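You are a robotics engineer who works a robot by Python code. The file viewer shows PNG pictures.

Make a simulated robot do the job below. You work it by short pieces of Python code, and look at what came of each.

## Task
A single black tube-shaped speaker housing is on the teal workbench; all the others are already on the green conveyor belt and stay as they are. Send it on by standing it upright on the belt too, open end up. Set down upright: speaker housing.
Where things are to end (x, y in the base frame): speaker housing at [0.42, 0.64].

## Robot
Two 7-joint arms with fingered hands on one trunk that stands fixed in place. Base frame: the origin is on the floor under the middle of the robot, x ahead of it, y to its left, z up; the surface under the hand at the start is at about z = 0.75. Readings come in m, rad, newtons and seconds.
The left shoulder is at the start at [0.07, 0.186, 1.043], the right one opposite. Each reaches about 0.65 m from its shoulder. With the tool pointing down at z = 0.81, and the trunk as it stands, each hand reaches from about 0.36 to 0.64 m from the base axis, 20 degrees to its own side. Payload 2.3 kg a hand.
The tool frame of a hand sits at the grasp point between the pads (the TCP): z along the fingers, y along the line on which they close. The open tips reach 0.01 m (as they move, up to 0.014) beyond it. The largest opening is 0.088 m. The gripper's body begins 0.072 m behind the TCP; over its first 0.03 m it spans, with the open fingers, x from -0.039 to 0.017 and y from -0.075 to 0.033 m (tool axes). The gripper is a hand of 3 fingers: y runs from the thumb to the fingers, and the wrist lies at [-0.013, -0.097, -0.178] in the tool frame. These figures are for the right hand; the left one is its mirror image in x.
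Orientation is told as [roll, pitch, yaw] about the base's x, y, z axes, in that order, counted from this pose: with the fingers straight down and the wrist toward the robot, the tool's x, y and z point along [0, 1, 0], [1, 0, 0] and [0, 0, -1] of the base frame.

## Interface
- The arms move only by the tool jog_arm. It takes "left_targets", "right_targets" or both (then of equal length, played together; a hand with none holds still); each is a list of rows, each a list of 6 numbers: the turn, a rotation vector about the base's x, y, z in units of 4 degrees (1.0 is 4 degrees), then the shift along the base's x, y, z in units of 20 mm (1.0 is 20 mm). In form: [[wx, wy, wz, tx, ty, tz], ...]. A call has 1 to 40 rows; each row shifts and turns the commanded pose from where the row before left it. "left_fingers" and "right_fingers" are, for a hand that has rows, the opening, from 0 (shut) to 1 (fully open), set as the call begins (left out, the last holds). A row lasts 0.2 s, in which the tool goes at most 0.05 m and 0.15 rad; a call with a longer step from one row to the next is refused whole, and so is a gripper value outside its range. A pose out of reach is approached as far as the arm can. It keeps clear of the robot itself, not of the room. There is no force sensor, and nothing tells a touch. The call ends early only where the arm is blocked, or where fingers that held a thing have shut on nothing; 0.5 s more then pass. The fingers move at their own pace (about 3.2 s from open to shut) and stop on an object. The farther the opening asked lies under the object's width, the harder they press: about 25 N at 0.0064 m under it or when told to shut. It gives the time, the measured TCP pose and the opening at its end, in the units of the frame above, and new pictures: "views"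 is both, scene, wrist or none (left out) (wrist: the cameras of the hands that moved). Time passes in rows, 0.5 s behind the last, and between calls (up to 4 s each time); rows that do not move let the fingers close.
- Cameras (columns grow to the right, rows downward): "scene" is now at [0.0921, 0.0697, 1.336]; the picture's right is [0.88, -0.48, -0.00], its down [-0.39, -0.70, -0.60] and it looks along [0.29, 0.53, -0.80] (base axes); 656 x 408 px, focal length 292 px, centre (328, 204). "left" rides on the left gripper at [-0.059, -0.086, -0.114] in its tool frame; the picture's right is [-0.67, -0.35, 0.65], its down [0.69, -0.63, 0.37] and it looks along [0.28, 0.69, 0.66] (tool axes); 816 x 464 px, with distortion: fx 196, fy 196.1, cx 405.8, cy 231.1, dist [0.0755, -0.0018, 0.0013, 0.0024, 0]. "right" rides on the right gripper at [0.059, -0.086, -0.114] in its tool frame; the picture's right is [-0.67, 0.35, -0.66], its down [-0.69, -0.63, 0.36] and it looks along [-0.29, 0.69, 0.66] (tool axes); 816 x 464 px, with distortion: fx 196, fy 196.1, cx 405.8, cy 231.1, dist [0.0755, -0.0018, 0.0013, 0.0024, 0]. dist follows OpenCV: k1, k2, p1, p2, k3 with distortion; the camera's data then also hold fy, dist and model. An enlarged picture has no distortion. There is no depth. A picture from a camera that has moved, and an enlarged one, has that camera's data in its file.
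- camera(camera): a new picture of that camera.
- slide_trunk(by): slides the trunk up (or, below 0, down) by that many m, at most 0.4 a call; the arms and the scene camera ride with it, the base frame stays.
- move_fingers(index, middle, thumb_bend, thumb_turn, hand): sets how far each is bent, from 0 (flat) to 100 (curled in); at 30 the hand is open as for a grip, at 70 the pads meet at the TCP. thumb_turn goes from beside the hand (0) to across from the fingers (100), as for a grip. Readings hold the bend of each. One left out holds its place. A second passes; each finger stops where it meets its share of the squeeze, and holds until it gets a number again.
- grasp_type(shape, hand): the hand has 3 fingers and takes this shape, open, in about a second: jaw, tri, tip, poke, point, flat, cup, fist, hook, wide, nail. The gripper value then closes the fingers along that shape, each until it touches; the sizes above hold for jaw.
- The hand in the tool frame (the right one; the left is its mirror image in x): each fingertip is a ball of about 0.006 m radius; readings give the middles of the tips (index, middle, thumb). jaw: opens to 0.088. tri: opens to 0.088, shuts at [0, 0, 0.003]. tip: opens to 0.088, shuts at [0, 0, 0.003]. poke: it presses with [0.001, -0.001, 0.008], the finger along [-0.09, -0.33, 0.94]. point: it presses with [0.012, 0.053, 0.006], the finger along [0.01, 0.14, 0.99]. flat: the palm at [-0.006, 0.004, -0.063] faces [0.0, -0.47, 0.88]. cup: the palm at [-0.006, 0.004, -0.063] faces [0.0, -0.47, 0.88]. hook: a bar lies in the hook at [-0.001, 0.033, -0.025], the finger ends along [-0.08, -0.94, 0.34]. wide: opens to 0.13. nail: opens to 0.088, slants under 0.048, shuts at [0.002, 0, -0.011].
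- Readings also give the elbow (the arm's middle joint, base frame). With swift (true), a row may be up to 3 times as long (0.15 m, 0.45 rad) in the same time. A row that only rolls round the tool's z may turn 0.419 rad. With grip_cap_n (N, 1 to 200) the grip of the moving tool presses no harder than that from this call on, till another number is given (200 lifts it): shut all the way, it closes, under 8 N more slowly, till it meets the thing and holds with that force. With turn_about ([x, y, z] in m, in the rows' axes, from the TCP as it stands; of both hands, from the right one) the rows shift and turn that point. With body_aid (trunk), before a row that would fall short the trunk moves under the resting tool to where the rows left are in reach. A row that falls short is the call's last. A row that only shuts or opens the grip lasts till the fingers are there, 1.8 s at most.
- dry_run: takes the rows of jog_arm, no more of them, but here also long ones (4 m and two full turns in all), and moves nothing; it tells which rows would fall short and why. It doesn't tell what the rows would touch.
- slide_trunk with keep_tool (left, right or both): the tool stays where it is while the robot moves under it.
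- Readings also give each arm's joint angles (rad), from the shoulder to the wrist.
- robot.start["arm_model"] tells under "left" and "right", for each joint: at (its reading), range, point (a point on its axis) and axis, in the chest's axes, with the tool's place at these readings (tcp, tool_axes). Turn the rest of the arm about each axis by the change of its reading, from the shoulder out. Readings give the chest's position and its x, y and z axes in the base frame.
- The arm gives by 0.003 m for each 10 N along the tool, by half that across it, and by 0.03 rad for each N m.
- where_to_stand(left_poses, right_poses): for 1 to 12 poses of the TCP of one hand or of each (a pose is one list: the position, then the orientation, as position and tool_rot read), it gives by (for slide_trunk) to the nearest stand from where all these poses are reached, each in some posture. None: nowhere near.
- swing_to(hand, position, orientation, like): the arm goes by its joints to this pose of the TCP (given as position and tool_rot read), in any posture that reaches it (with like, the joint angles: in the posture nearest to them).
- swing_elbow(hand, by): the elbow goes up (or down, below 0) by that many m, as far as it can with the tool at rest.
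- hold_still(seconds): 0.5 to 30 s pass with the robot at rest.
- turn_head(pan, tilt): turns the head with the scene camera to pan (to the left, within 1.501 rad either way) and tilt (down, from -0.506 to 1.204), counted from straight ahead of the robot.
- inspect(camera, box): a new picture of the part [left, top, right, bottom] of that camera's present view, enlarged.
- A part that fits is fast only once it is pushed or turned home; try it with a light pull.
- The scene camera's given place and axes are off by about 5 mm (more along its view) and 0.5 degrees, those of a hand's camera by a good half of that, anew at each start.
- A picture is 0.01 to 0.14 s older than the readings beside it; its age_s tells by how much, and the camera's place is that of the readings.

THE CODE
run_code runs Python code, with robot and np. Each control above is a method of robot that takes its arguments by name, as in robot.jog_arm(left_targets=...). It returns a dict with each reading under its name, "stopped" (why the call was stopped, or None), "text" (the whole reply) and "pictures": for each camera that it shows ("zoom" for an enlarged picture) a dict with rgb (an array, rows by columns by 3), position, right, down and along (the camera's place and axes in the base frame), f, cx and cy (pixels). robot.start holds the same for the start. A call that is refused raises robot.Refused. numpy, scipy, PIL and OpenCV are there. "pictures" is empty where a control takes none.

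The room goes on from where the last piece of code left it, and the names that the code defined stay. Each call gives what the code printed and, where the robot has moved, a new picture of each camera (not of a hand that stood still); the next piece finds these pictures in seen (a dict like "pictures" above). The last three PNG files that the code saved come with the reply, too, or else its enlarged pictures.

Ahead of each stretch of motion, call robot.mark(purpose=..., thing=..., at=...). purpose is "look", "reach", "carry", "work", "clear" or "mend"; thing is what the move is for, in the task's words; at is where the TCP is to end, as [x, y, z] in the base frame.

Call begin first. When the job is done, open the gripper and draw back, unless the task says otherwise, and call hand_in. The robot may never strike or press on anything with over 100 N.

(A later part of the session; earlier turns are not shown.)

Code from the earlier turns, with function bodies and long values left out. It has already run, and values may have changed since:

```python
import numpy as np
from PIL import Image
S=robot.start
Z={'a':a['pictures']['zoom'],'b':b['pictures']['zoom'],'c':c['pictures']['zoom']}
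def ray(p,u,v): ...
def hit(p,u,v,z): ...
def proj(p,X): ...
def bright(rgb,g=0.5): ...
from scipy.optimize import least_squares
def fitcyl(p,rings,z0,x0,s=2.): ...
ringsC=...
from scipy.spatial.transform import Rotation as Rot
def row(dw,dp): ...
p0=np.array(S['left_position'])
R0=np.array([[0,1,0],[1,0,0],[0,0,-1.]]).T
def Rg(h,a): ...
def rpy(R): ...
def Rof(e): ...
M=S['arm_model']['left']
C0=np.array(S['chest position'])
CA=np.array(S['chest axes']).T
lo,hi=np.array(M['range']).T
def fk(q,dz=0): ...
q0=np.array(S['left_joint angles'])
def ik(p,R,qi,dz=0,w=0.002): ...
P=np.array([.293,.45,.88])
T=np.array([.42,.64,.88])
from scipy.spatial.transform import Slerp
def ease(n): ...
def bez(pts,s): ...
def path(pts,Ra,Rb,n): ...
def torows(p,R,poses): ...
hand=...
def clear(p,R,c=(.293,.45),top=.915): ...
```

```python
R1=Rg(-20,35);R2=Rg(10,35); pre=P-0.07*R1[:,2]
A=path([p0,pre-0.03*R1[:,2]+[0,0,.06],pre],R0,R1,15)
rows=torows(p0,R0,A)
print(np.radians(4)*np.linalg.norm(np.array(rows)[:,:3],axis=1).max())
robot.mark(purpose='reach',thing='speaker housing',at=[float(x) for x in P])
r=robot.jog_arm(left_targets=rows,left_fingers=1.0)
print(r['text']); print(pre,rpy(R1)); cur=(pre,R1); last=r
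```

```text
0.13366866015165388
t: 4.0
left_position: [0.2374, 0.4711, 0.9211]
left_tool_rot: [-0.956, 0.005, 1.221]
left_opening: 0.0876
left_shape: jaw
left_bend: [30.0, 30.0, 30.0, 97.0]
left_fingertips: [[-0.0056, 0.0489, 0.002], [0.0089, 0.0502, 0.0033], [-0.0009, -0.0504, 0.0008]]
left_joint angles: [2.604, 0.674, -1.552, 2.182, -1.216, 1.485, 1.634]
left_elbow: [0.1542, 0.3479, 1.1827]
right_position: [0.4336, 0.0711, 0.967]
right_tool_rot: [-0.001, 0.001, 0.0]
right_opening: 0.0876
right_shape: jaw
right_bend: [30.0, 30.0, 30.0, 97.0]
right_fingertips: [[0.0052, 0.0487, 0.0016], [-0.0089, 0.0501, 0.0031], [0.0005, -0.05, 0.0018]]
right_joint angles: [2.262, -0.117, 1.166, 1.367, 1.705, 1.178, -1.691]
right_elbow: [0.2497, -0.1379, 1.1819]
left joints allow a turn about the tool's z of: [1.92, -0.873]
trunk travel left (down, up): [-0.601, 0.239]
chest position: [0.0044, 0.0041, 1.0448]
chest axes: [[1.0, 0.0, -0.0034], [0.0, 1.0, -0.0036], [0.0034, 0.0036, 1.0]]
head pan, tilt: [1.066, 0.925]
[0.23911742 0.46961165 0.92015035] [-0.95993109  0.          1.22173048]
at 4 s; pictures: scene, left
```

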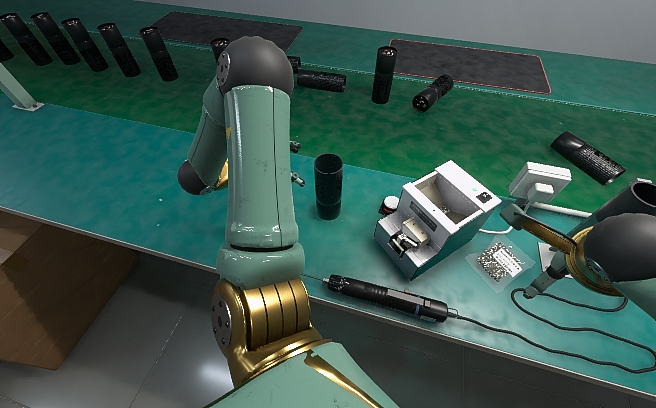

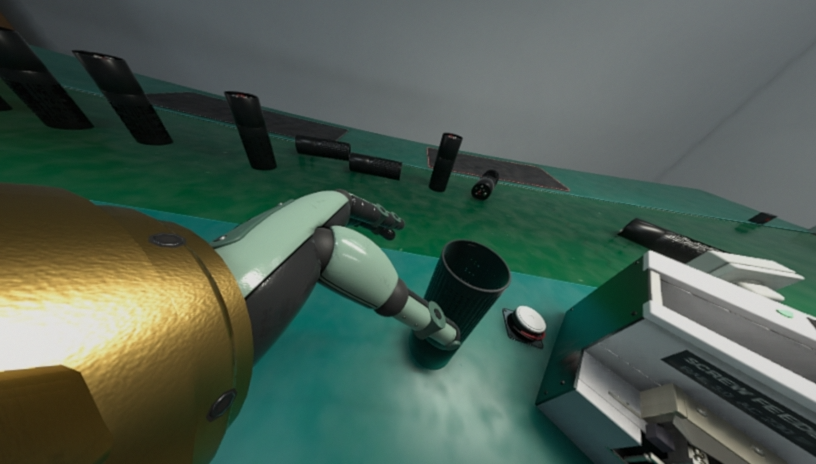

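```python
s1=robot.inspect(camera='scene',box=[290,145,366,228])['pictures']['zoom']
l1=robot.inspect(camera='left',box=[395,230,525,378])['pictures']['zoom']
s2=robot.inspect(camera='scene',box=[360,38,470,118])['pictures']['zoom']
for n,p in (('s1',s1),('l1',l1),('s2',s2)):
    im=Image.fromarray(bright(p['rgb'])); im.resize((im.width*2,im.height*2),Image.LANCZOS).save(n+'.png')
    print({x:y for x,y in p.items() if x!='rgb'})
```

```text
{'position': array([0.0914, 0.0716, 1.3364]), 'right': array([ 0.8754, -0.4834, -0.0012]), 'down': array([-0.3878, -0.7009, -0.5986]), 'along': array([ 0.2885,  0.5245, -0.801 ]), 'f': 1437.1, 'cx': 328.0, 'cy': 290.0, 'age_s': 0.041}
{'position': array([0.1508, 0.4106, 1.0346]), 'right': array([ 0.7458, -0.6436,  0.1715]), 'down': array([-0.3083, -0.5618, -0.7677]), 'along': array([ 0.5905,  0.5197, -0.6174]), 'f': 633.0, 'cx': 238.6, 'cy': 3.7, 'age_s': 0.033}
{'position': array([0.0914, 0.0716, 1.3364]), 'right': array([ 0.8754, -0.4834, -0.0012]), 'down': array([-0.3878, -0.7009, -0.5986]), 'along': array([ 0.2885,  0.5245, -0.801 ]), 'f': 1491.0, 'cx': -115.7, 'cy': 846.6, 'age_s': 0.041}
at 4 s; pictures: s1.png, l1.png, s2.png
```

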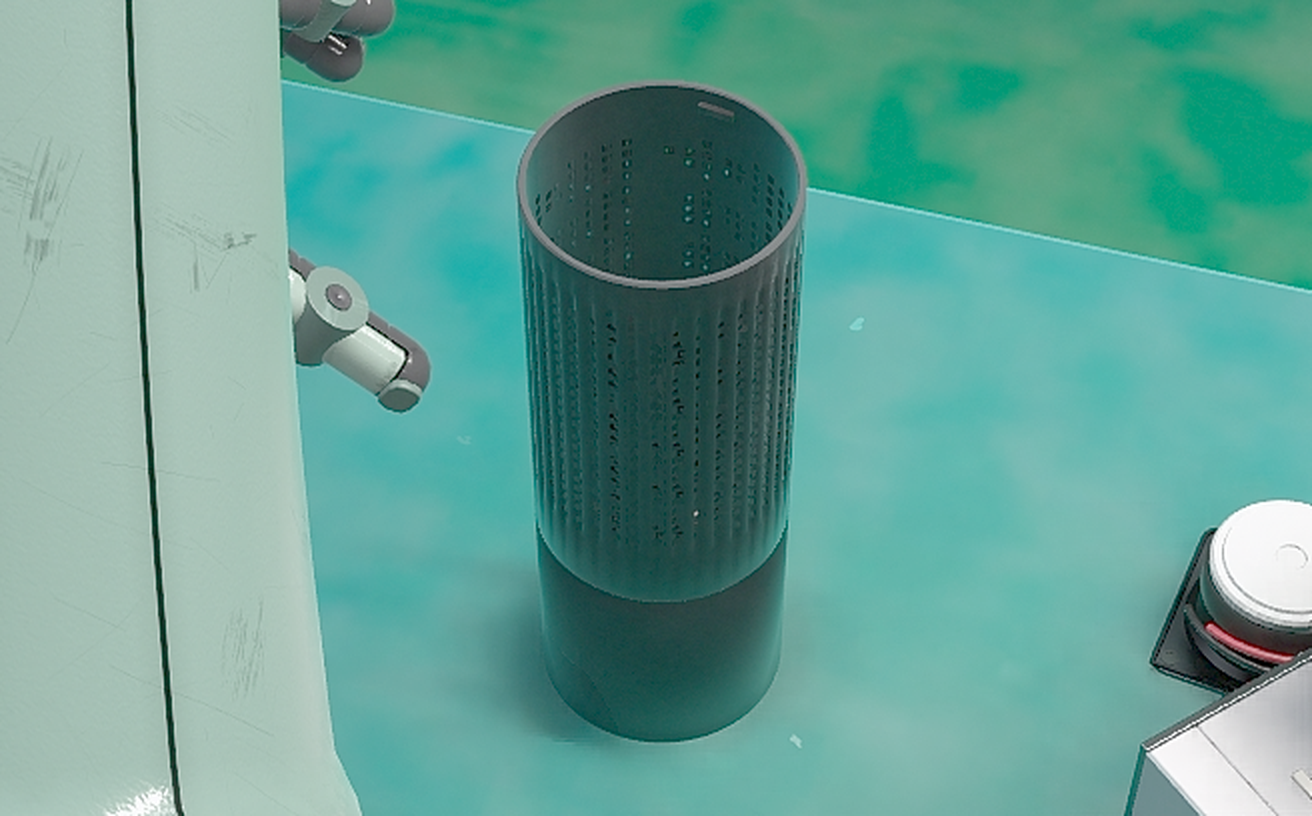

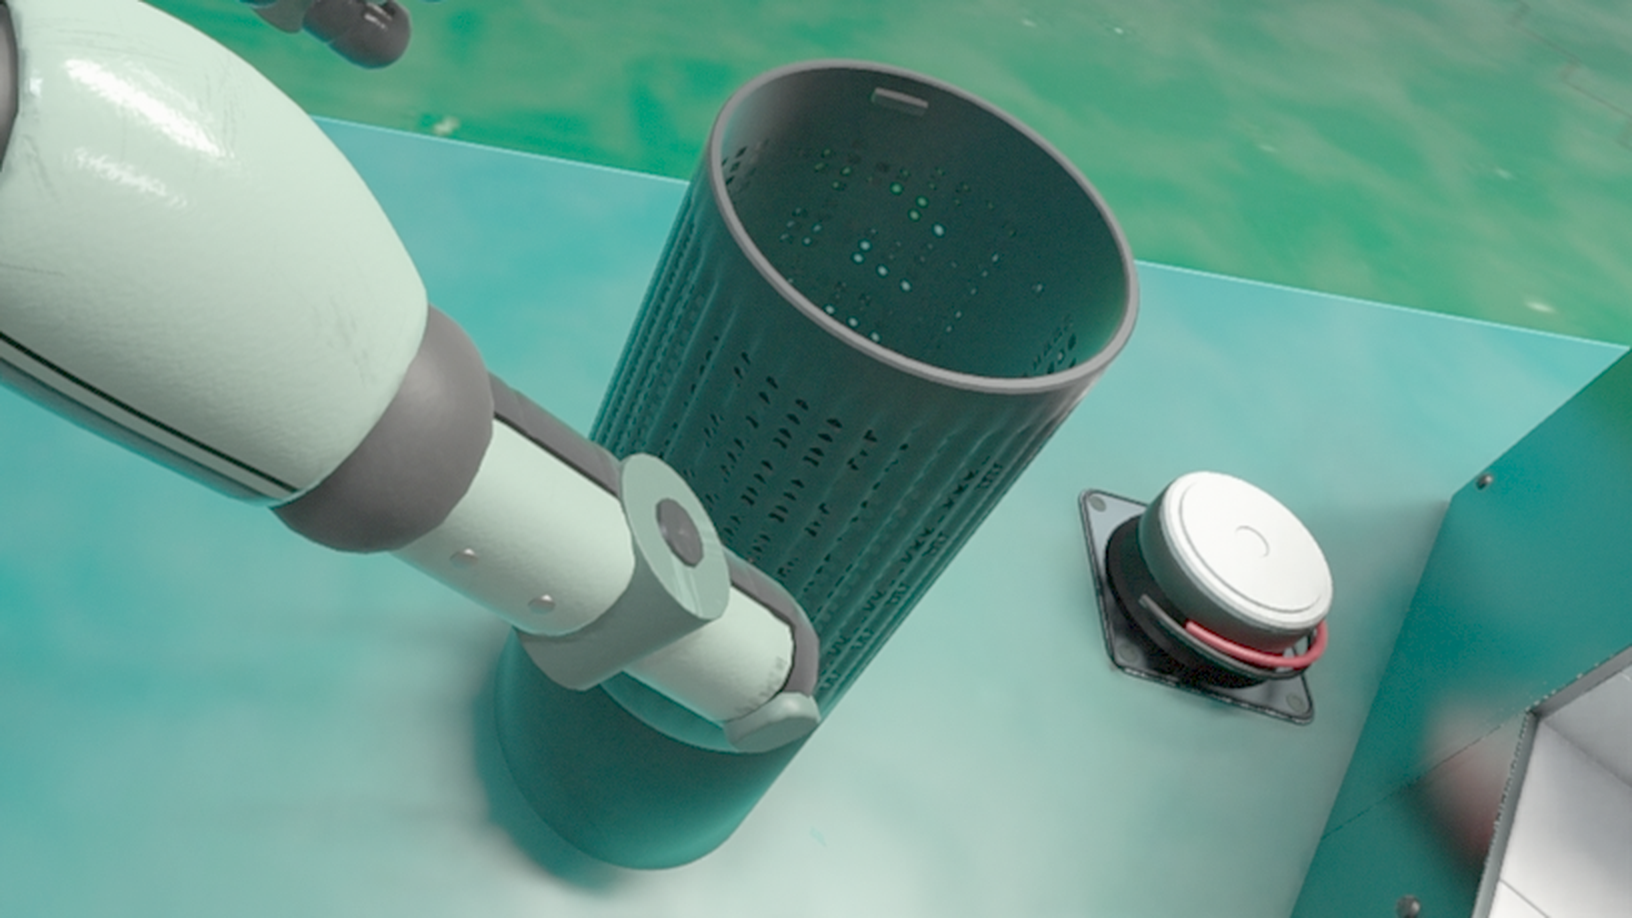

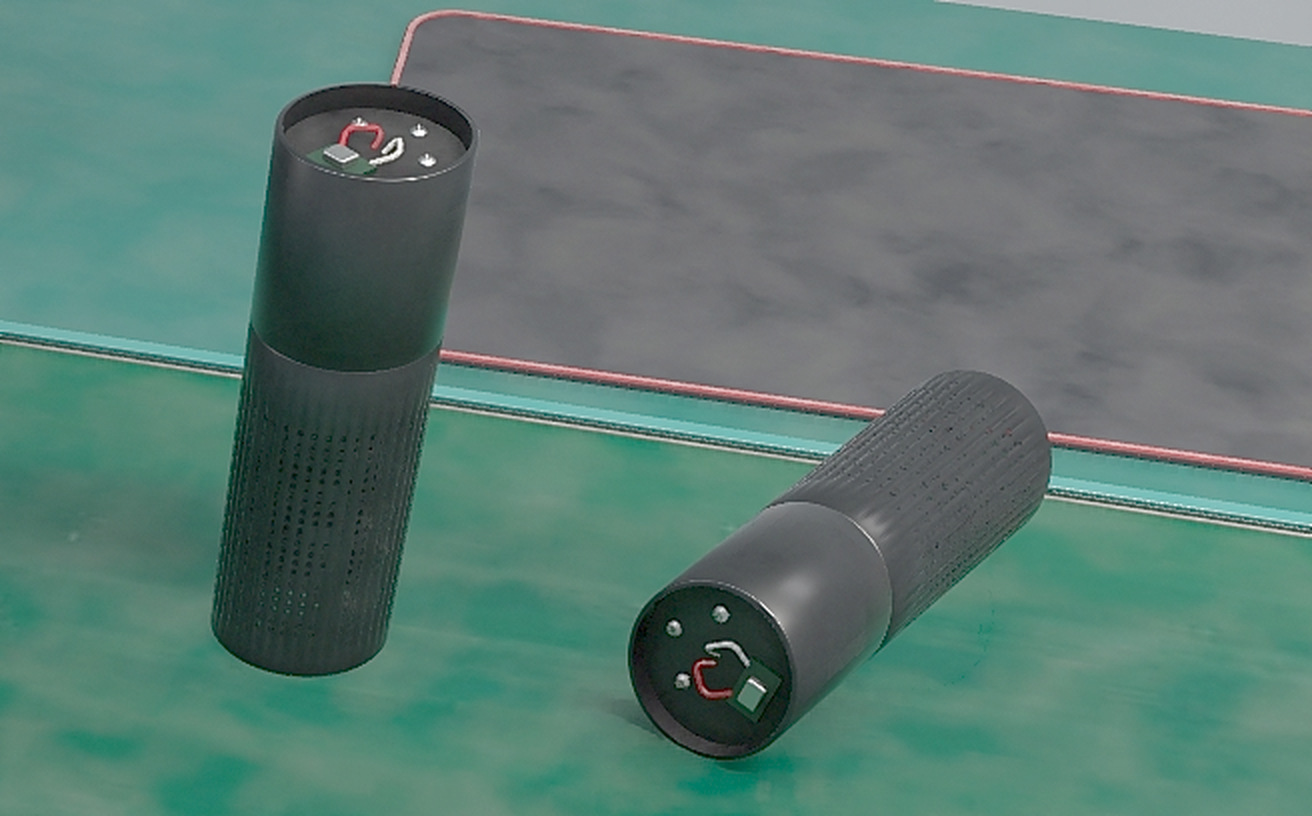

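```python
ringsS=[[(545,670),(580,716),(660,742),(735,718),(778,665)],[(540,535),(590,584),(660,602),(730,585),(785,530)],[(517,185),(545,122),(600,90),(665,80),(735,96),(790,140),(808,185),(780,245),(720,281),(660,290),(590,276),(540,240)]]
ringsL=[[(495,700),(520,785),(580,845),(655,869),(720,845)],[(610,695),(670,735),(720,750)],[(708,160),(735,93),(830,60),(940,80),(1040,138),(1110,215),(1139,295),(1105,362),(1010,392),(900,368),(800,305),(735,232)]]
def joint(views):
    def res(q):
        out=[]
        for p,rings in views:
            for i,pts in enumerate(rings):
                for u,v in pts:
                    X=hit(p,u/2,v/2,q[3+i]); out.append(np.hypot(X[0]-q[0],X[1]-q[1])-q[2])
        return out
    r=least_squares(res,[.293,.45,.03,.75,.81,.915]); return r.x.round(4),np.std(r.fun).round(5)
print('all',joint([(Z['c'],ringsC),(s1,ringsS),(l1,ringsL)]))
print('left',joint([(Z['c'],ringsC),(l1,ringsL)]))
print('s+l',joint([(s1,ringsS),(l1,ringsL)]))
print(fitcyl(s1,ringsS,.75,[.29,.45,.03,.06,.16]),fitcyl(l1,ringsL,.75,[.29,.45,.03,.06,.16]))
for z in (.74,.75,.76):
    print(z,'edge',[round(float(sum(hit(p,u/2,v/2,z)[:2])),4) for p,u,v in [(s1,285,81),(s1,1310,290),(l1,320,117),(l1,1625,348),(Z['c'],282,595),(Z['c'],215,916)]])
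s3=robot.inspect(camera='scene',box=[290,105,400,180])['pictures']['zoom']
l2=robot.inspect(camera='left',box=[390,120,560,290])['pictures']['zoom']
l3=robot.inspect(camera='left',box=[510,255,570,295])['pictures']['zoom']
for n,p in (('s3',s3),('l2',l2),('l3',l3)):
    im=Image.fromarray(bright(p['rgb'],.7)); im.resize((im.width*2,im.height*2),Image.LANCZOS).save(n+'.png')
print(proj(s3,[.42,.64,.75])*2,proj(l2,[.42,.64,.75])*2)
```

```text
all (array([0.298 , 0.4488, 0.0319, 0.7404, 0.7993, 0.9083]), np.float64(0.0036))
left (array([0.292 , 0.4482, 0.0302, 0.7528, 0.8102, 0.9162]), np.float64(0.00104))
s+l (array([0.2994, 0.4465, 0.0311, 0.7371, 0.7967, 0.907 ]), np.float64(0.00247))
(array([0.2943, 0.438 , 0.0299, 0.0576, 0.1625]), np.float64(0.0002513102345966143)) (array([0.2925, 0.4471, 0.03  , 0.0578, 0.1652]), np.float64(0.0002240264536557313))
0.74 edge [0.9772, 0.9777, 0.9884, 0.9884, 0.9923, 0.9913]
0.75 edge [0.9635, 0.964, 0.974, 0.9739, 0.9798, 0.9788]
0.76 edge [0.9499, 0.9504, 0.9595, 0.9594, 0.9673, 0.9664]
[521.13110119 432.64420685] [465.44342277 612.89295727]
at 4 s; pictures: s3.png, l2.png, l3.png
```

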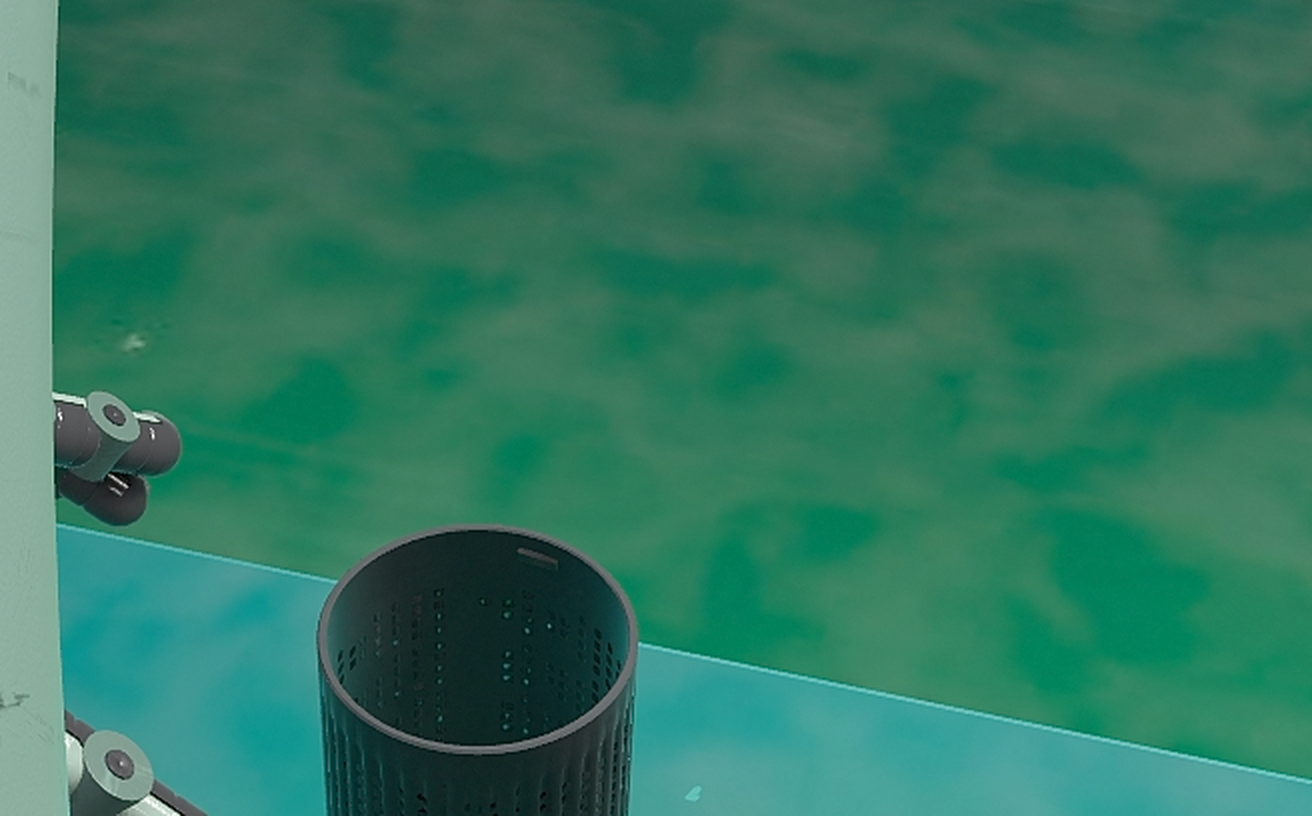

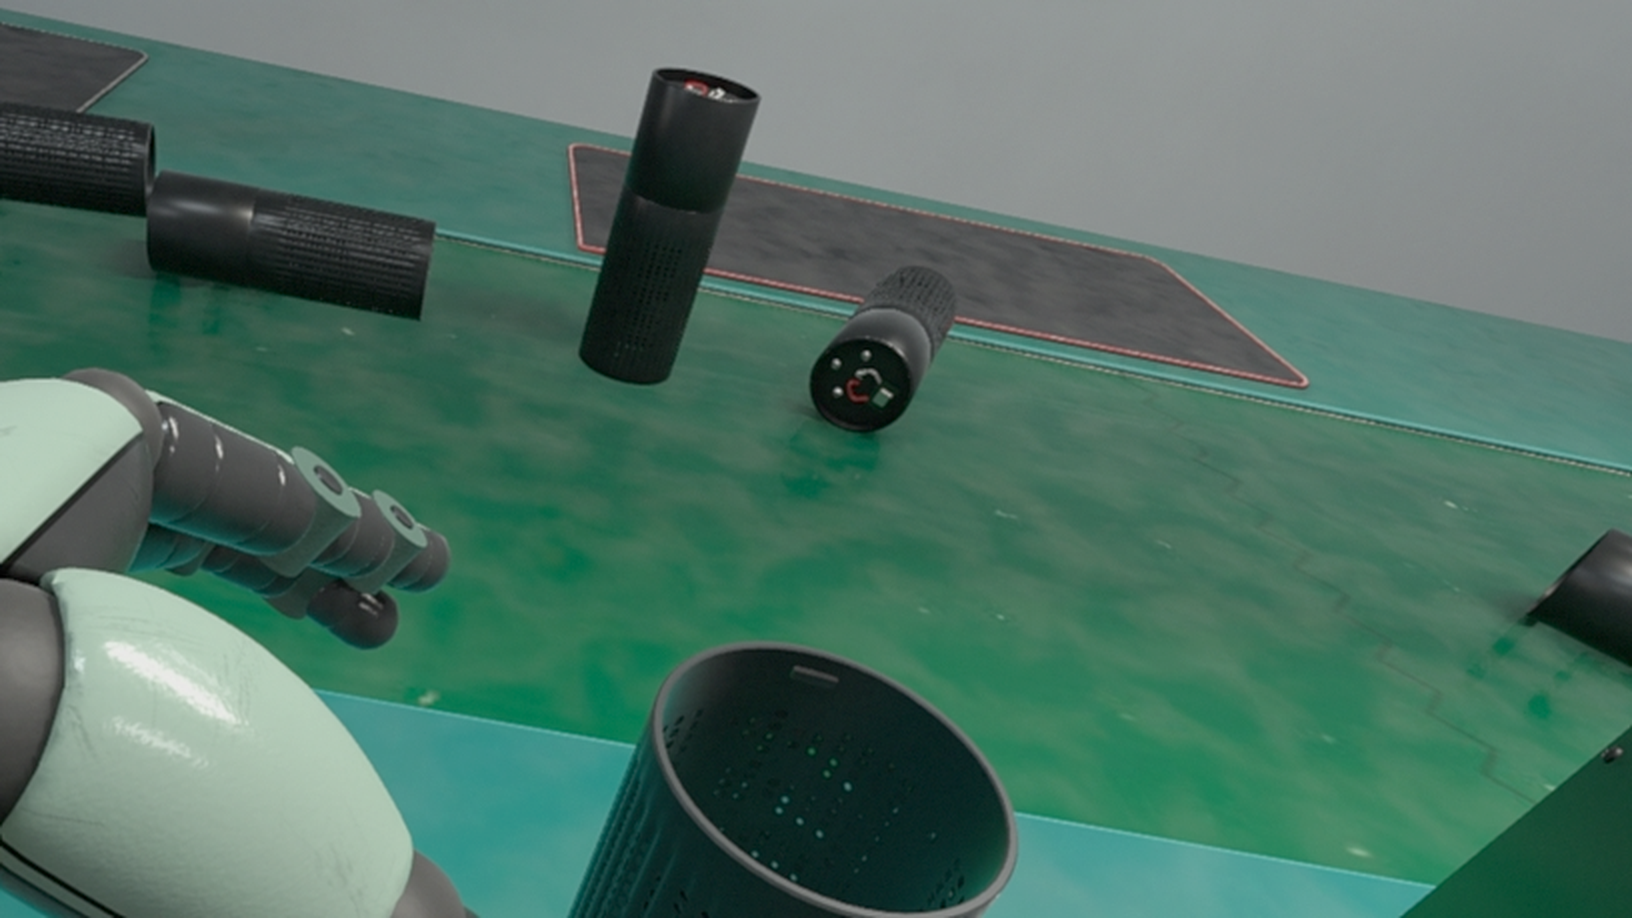

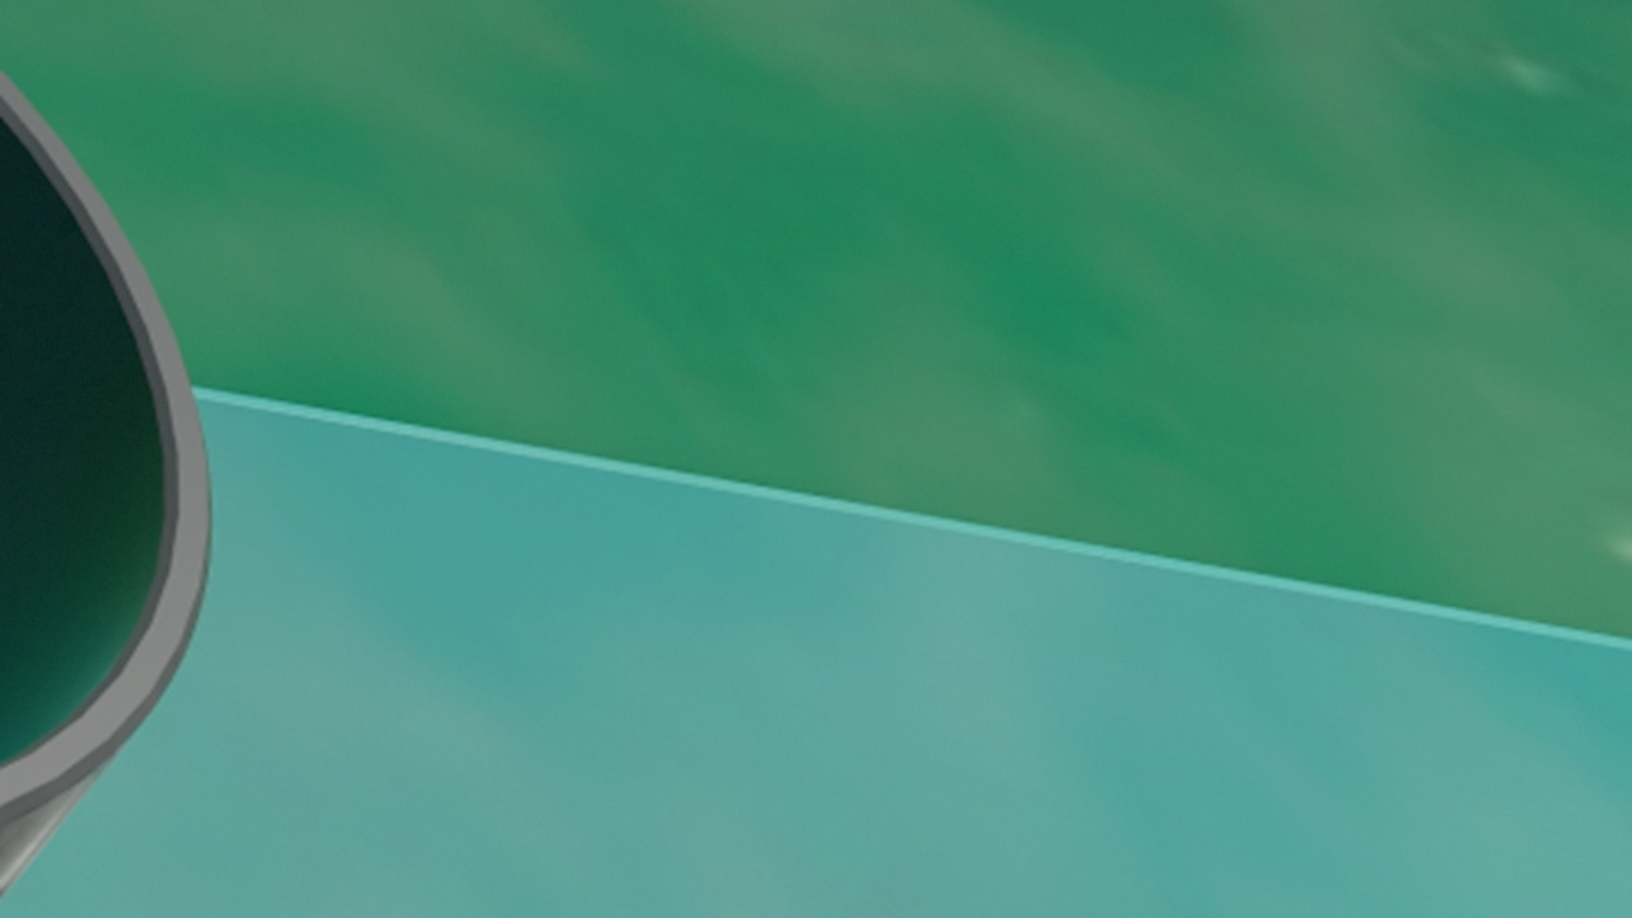

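```python
pm=np.array(last['left_position']);Rm=Rof(last['left_tool_rot'])
tips=pm+np.array(last['left_fingertips'])@Rm.T
for n,p in (('l1',l1),('l2',l2),('s1',s1),('s3',s3)): print(n,(proj(p,tips)*2).round(0).tolist())
for n,p,uvs in (('c',Z['c'],[(1372,194),(830,853)]),('s1',s1,[(796,741),(463,440),(856,324)]),('l1',l1,[(818,836),(445,126),(1538,306),(1118,30),(1028,22),(1502,173)]),('s3',s3,[(133,342)]),('l2',l2,[(428,698),(347,331),(1005,514),(1357,851)]),('b',Z['b'],[(1224,534),(1082,608),(1006,260),(1332,852)])):
    print(n,[hit(p,u/2,v/2,.75)[:2].round(4).tolist() for u,v in uvs])
ringsS2=[[(212,630),(240,660),(305,676),(360,666),(386,635)],[(252,328),(290,360),(355,373),(410,364),(440,345)],[(275,125),(310,92),(365,83),(430,94),(478,135),(450,170),(390,181),(320,167)]]
ringsL2=[[(580,352),(597,373),(635,383),(668,377)],[(625,188),(655,205),(690,211),(722,208)],[(652,73),(675,68),(720,76),(761,98),(735,103),(690,94)]]
for z in (.74,.745,.75): print(z,fitcyl(s2,ringsS2,z,[.64,.74,.03,.105,.163]),fitcyl(l2,ringsL2,z,[.64,.74,.03,.105,.163]))
```

```text
l1 [[437.0, -43.0], [377.0, 22.0], [745.0, 628.0]]
l2 [[421.0, 554.0], [370.0, 609.0], [683.0, 1125.0]]
s1 [[338.0, -28.0], [309.0, 17.0], [366.0, 328.0]]
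s3 [[119.0, 405.0], [87.0, 454.0], [150.0, 798.0]]
c [[0.3081, 0.4081], [0.2791, 0.5348]]
s1 [[0.3088, 0.396], [0.2803, 0.5207], [0.3925, 0.5055]]
l1 [[0.3071, 0.405], [0.3734, 0.6089], [0.6475, 0.3445], [0.6541, 0.5068], [0.621, 0.5309], [0.718, 0.3738]]
s3 [[0.3438, 0.7247]]
l2 [[0.3735, 0.6089], [0.5294, 0.8734], [0.7528, 0.5524], [0.6474, 0.3446]]
b [[0.3419, 0.7439], [0.3541, 0.8444], [0.5339, 0.8808], [0.2353, 0.719]]
0.74 (array([0.6841, 0.7729, 0.0298, 0.1066, 0.1652]), np.float64(0.0003093711537419301)) (array([-7.166963e+02, -4.913486e+02,  8.699505e+02,  1.086000e-01,
        1.721000e-01]), np.float64(0.017202335257273493))
0.745 (array([0.6791, 0.767 , 0.0295, 0.1057, 0.1638]), np.float64(0.0003067774988655419)) (array([-1.869459e+02, -1.279428e+02,  2.275229e+02,  1.068000e-01,
        1.691000e-01]), np.float64(0.016910574541422405))
0.75 (array([0.6742, 0.7611, 0.0293, 0.1048, 0.1625]), np.float64(0.0003041838439872702)) (array([0.6743, 0.777 , 0.0302, 0.1051, 0.1627]), np.float64(0.0012510265680768474))
at 4 s; pictures: none, as the robot has not moved
```

```python
fw=np.array([np.cos(np.radians(-20)),np.sin(np.radians(-20)),0])
G=np.array([.2932,.4492,.876])-0.003*fw
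rows=torows(pm,R1,path([pm,G],R1,R1,6))
robot.mark(purpose='reach',thing='speaker housing',at=[float(x) for x in G])
r=robot.jog_arm(left_targets=rows,views='wrist')
print(r['left_position'],r['left_tool_rot'],r['stopped'],G)
gpre=r
l4=robot.inspect(camera='left',box=[300,170,520,380])['pictures']['zoom']
if r['stopped'] is None and np.linalg.norm(np.array(r['left_position'])-G)<0.003:
    r=robot.jog_arm(left_targets=[[0]*6],left_fingers=0.0,grip_cap_n=15)
    print(r['text'])
last=r
l5=robot.inspect(camera='left',box=[300,170,520,380])['pictures']['zoom']
s5=robot.inspect(camera='scene',box=[290,145,366,228])['pictures']['zoom']
def sv(**k):
    for n,p in k.items():
        im=Image.fromarray(bright(p['rgb'],.6)); im.resize((im.width*2,im.height*2),Image.LANCZOS).save(n+'.png')
sv(l4=l4,l5=l5,s5=s5)
```

```text
[0.2888, 0.4476, 0.8767] [-0.958, 0.003, 1.223] None [0.29038092 0.45022606 0.876     ]
at 6 s; pictures: scene, left, l4.png, l5.png, s5.png
```

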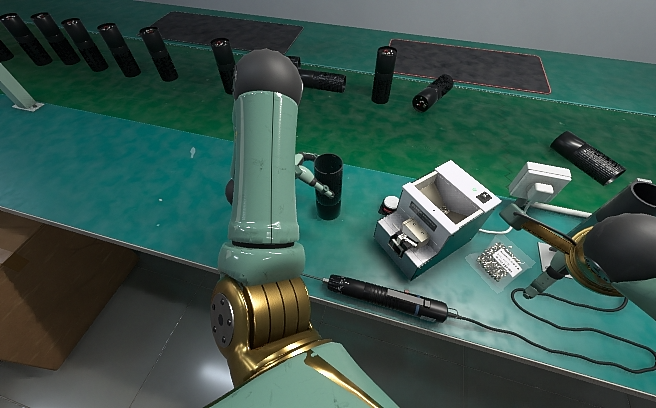

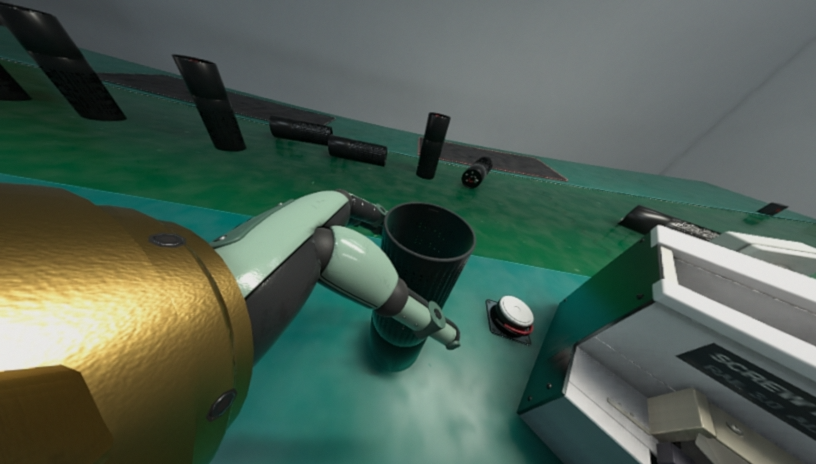

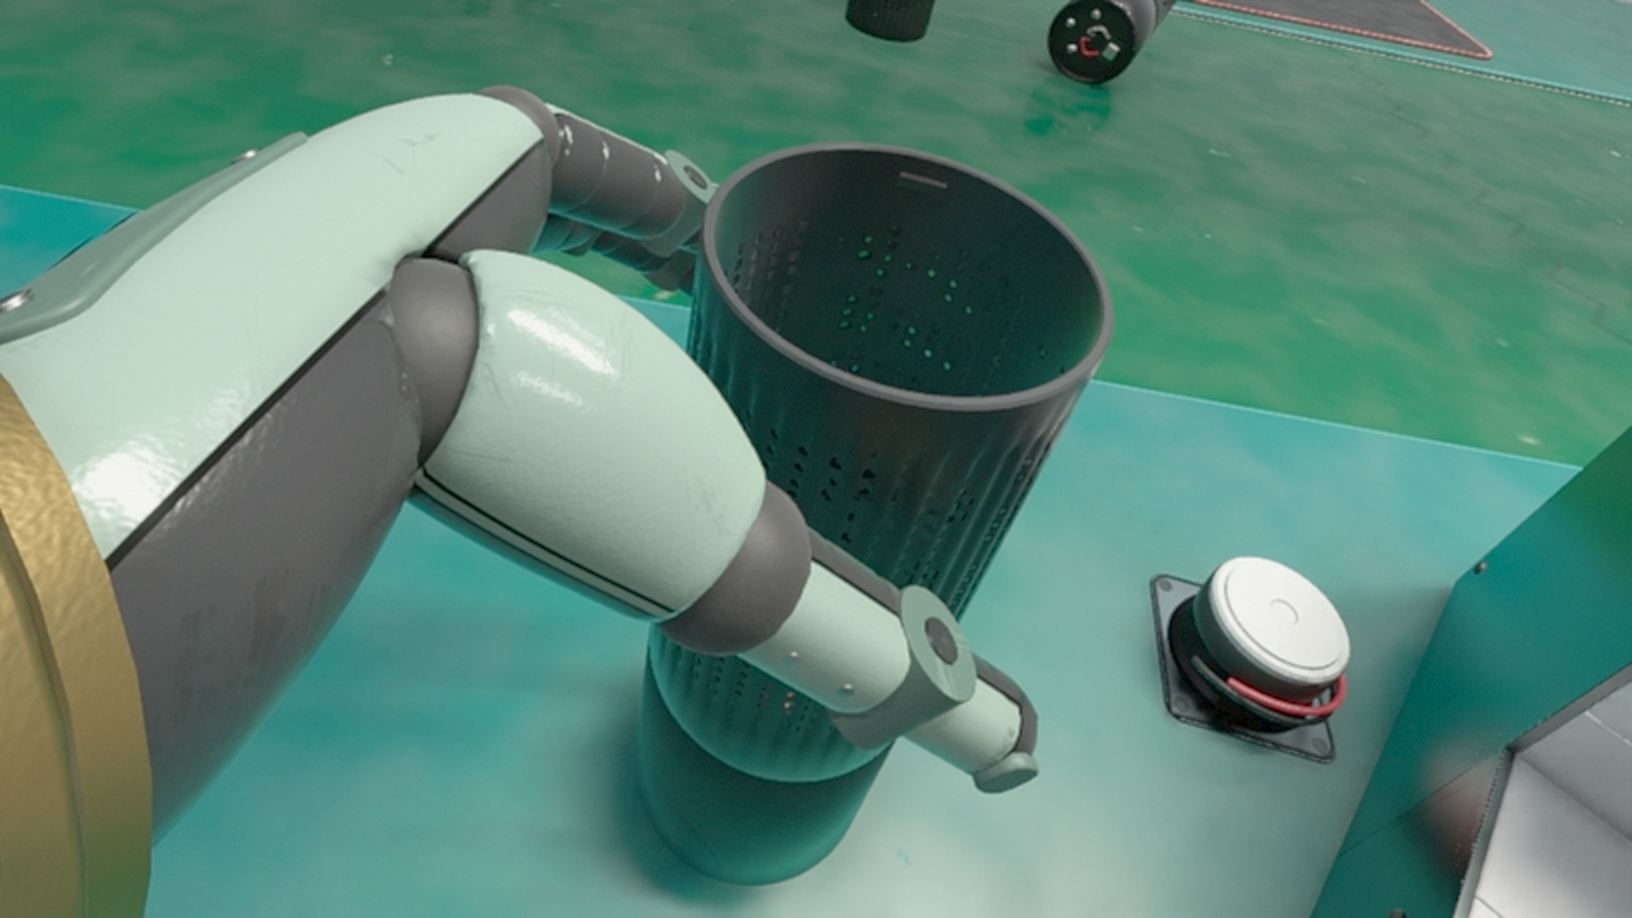

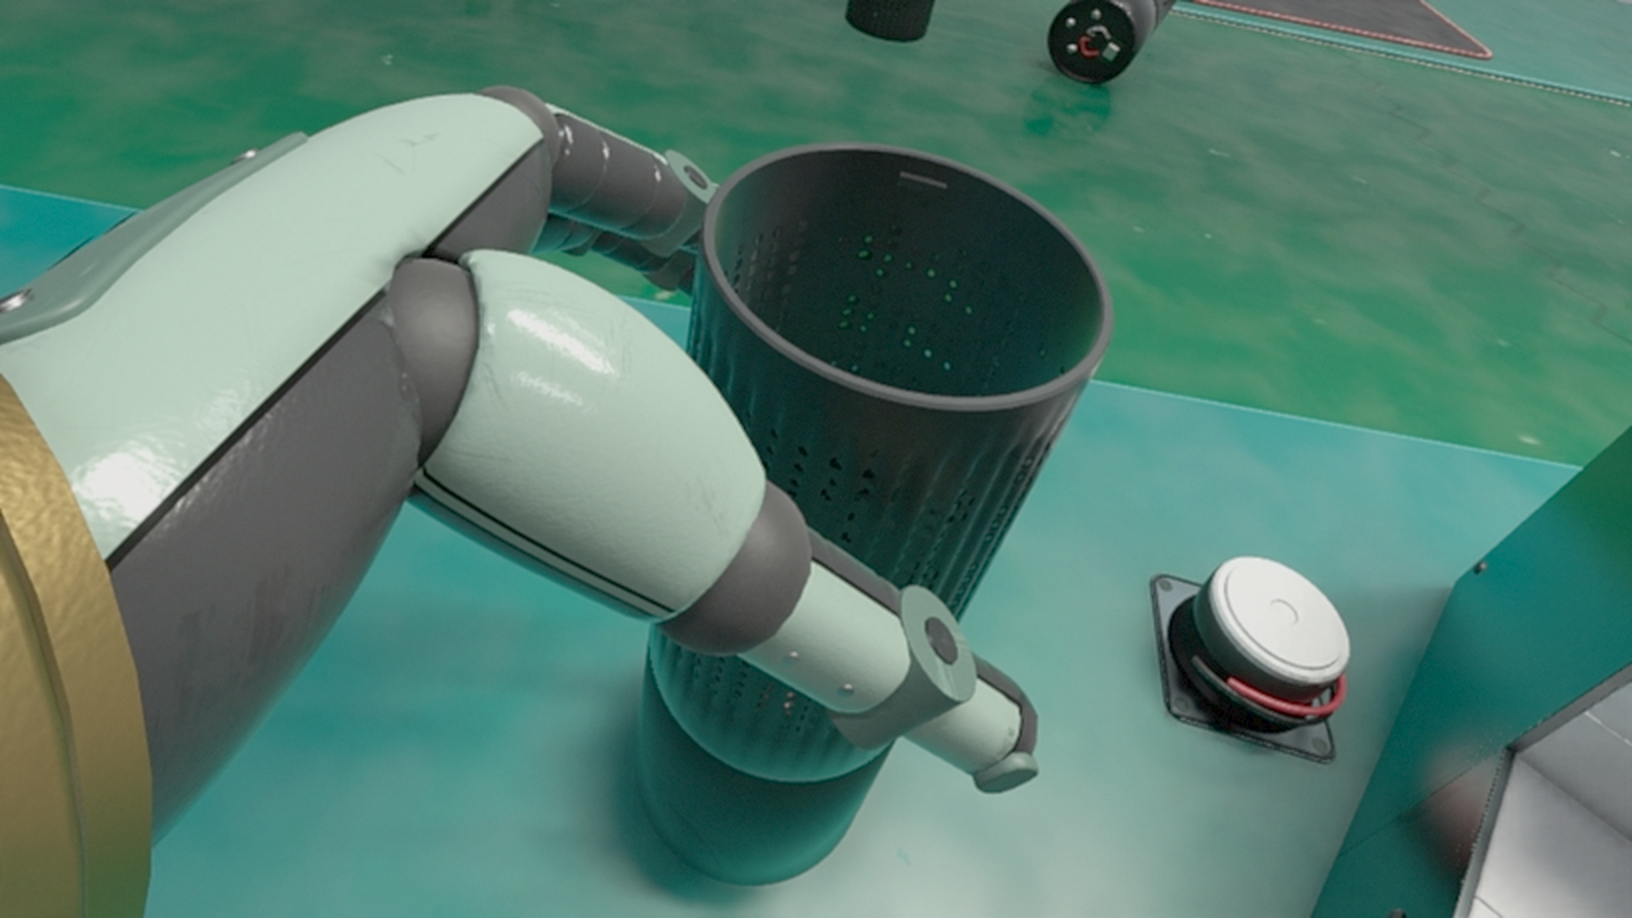

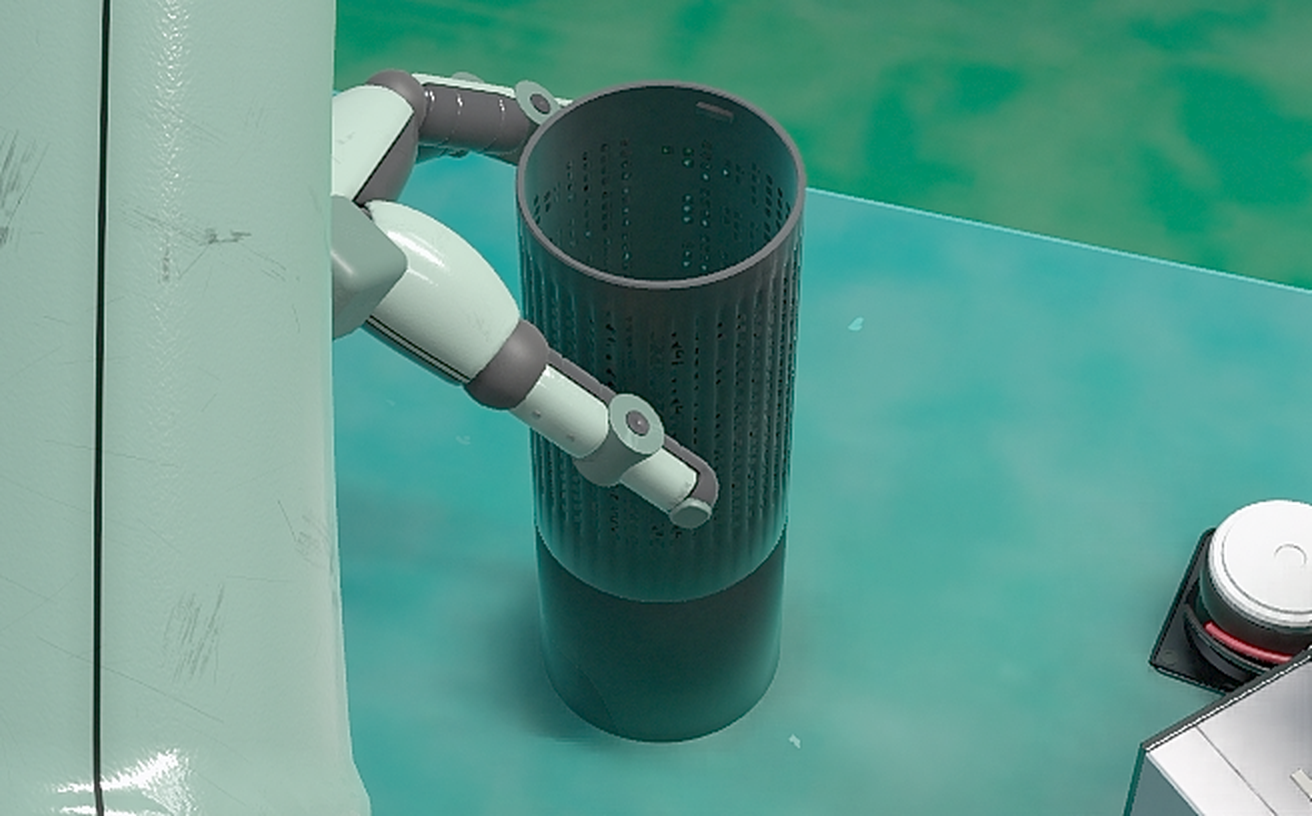

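```python
rings5=[[(640,770),(660,830),(705,872),(755,885),(810,870)],[(650,670),(680,735),(740,772),(800,782),(850,772)],[(701,235),(735,175),(800,148),(860,143),(950,160),(1040,208),(1095,265),(1113,320),(1085,375),(1030,402),(960,410),(870,393),(780,350),(720,290)]]
x,e=fitcyl(l5,rings5,.75,[.29,.45,.03,.06,.16]);print(x,e)
pg=np.array(last['left_position']);Rm=Rof(last['left_tool_rot'])
dd=np.r_[x[:2]-pg[:2],0];print('fwd',dd@fw,'y',dd@R1[:,1])
print('cam in tool',(l5['position']-pg)@Rm,(l1['position']-pm)@Rm)
print(joint([(l5,rings5),(l1,ringsL)]))
```

```text
[0.2926 0.4479 0.0302 0.056  0.1656] 0.00041598457780328183
fwd 0.003468225915988768 y 0.0015815843308733435
cam in tool [-0.05793951 -0.08438448 -0.11466491] [-0.05766881 -0.08673335 -0.11486381]
(array([0.2904, 0.4466, 0.0295, 0.7549, 0.8108, 0.9172]), np.float64(0.00039))
at 6 s; pictures: none, as the robot has not moved
```

```python
r=robot.jog_arm(left_targets=[[0]*6],left_fingers=0.0,grip_cap_n=15)
print(r['text']); last=r
l6=robot.inspect(camera='left',box=[300,170,520,380])['pictures']['zoom']
s6=robot.inspect(camera='scene',box=[290,145,366,228])['pictures']['zoom']
sv(l6=l6,s6=s6)
```

```text
t: 7.4
left_position: [0.2886, 0.4475, 0.877]
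left_tool_rot: [-0.955, 0.006, 1.221]
left_opening: 0.0522
left_shape: jaw
left_bend: [45.0, 45.0, 47.0, 99.0]
left_fingertips: [[-0.0046, 0.0335, 0.0035], [0.0088, 0.0329, 0.0028], [0.0002, -0.0332, 0.0023]]
left_joint angles: [2.534, 0.726, -1.197, 2.225, -0.969, 1.333, 1.436]
left_elbow: [0.1643, 0.3538, 1.1669]
right_position: [0.4336, 0.0709, 0.9671]
right_tool_rot: [-0.001, 0.001, 0.0]
right_opening: 0.0876
right_shape: jaw
right_bend: [30.0, 30.0, 30.0, 97.0]
right_fingertips: [[0.0052, 0.0487, 0.0016], [-0.0089, 0.0501, 0.0031], [0.0005, -0.05, 0.0018]]
right_joint angles: [2.264, -0.117, 1.166, 1.368, 1.705, 1.178, -1.691]
right_elbow: [0.2497, -0.1379, 1.1819]
left joints allow a turn about the tool's z of: [5.061, -0.873]
trunk travel left (down, up): [-0.601, 0.239]
chest position: [0.0046, 0.0039, 1.0448]
chest axes: [[1.0, 0.0, -0.0037], [0.0, 1.0, -0.0034], [0.0037, 0.0034, 1.0]]
head pan, tilt: [1.066, 0.925]
at 7 s; pictures: scene, left, l6.png, s6.png
```

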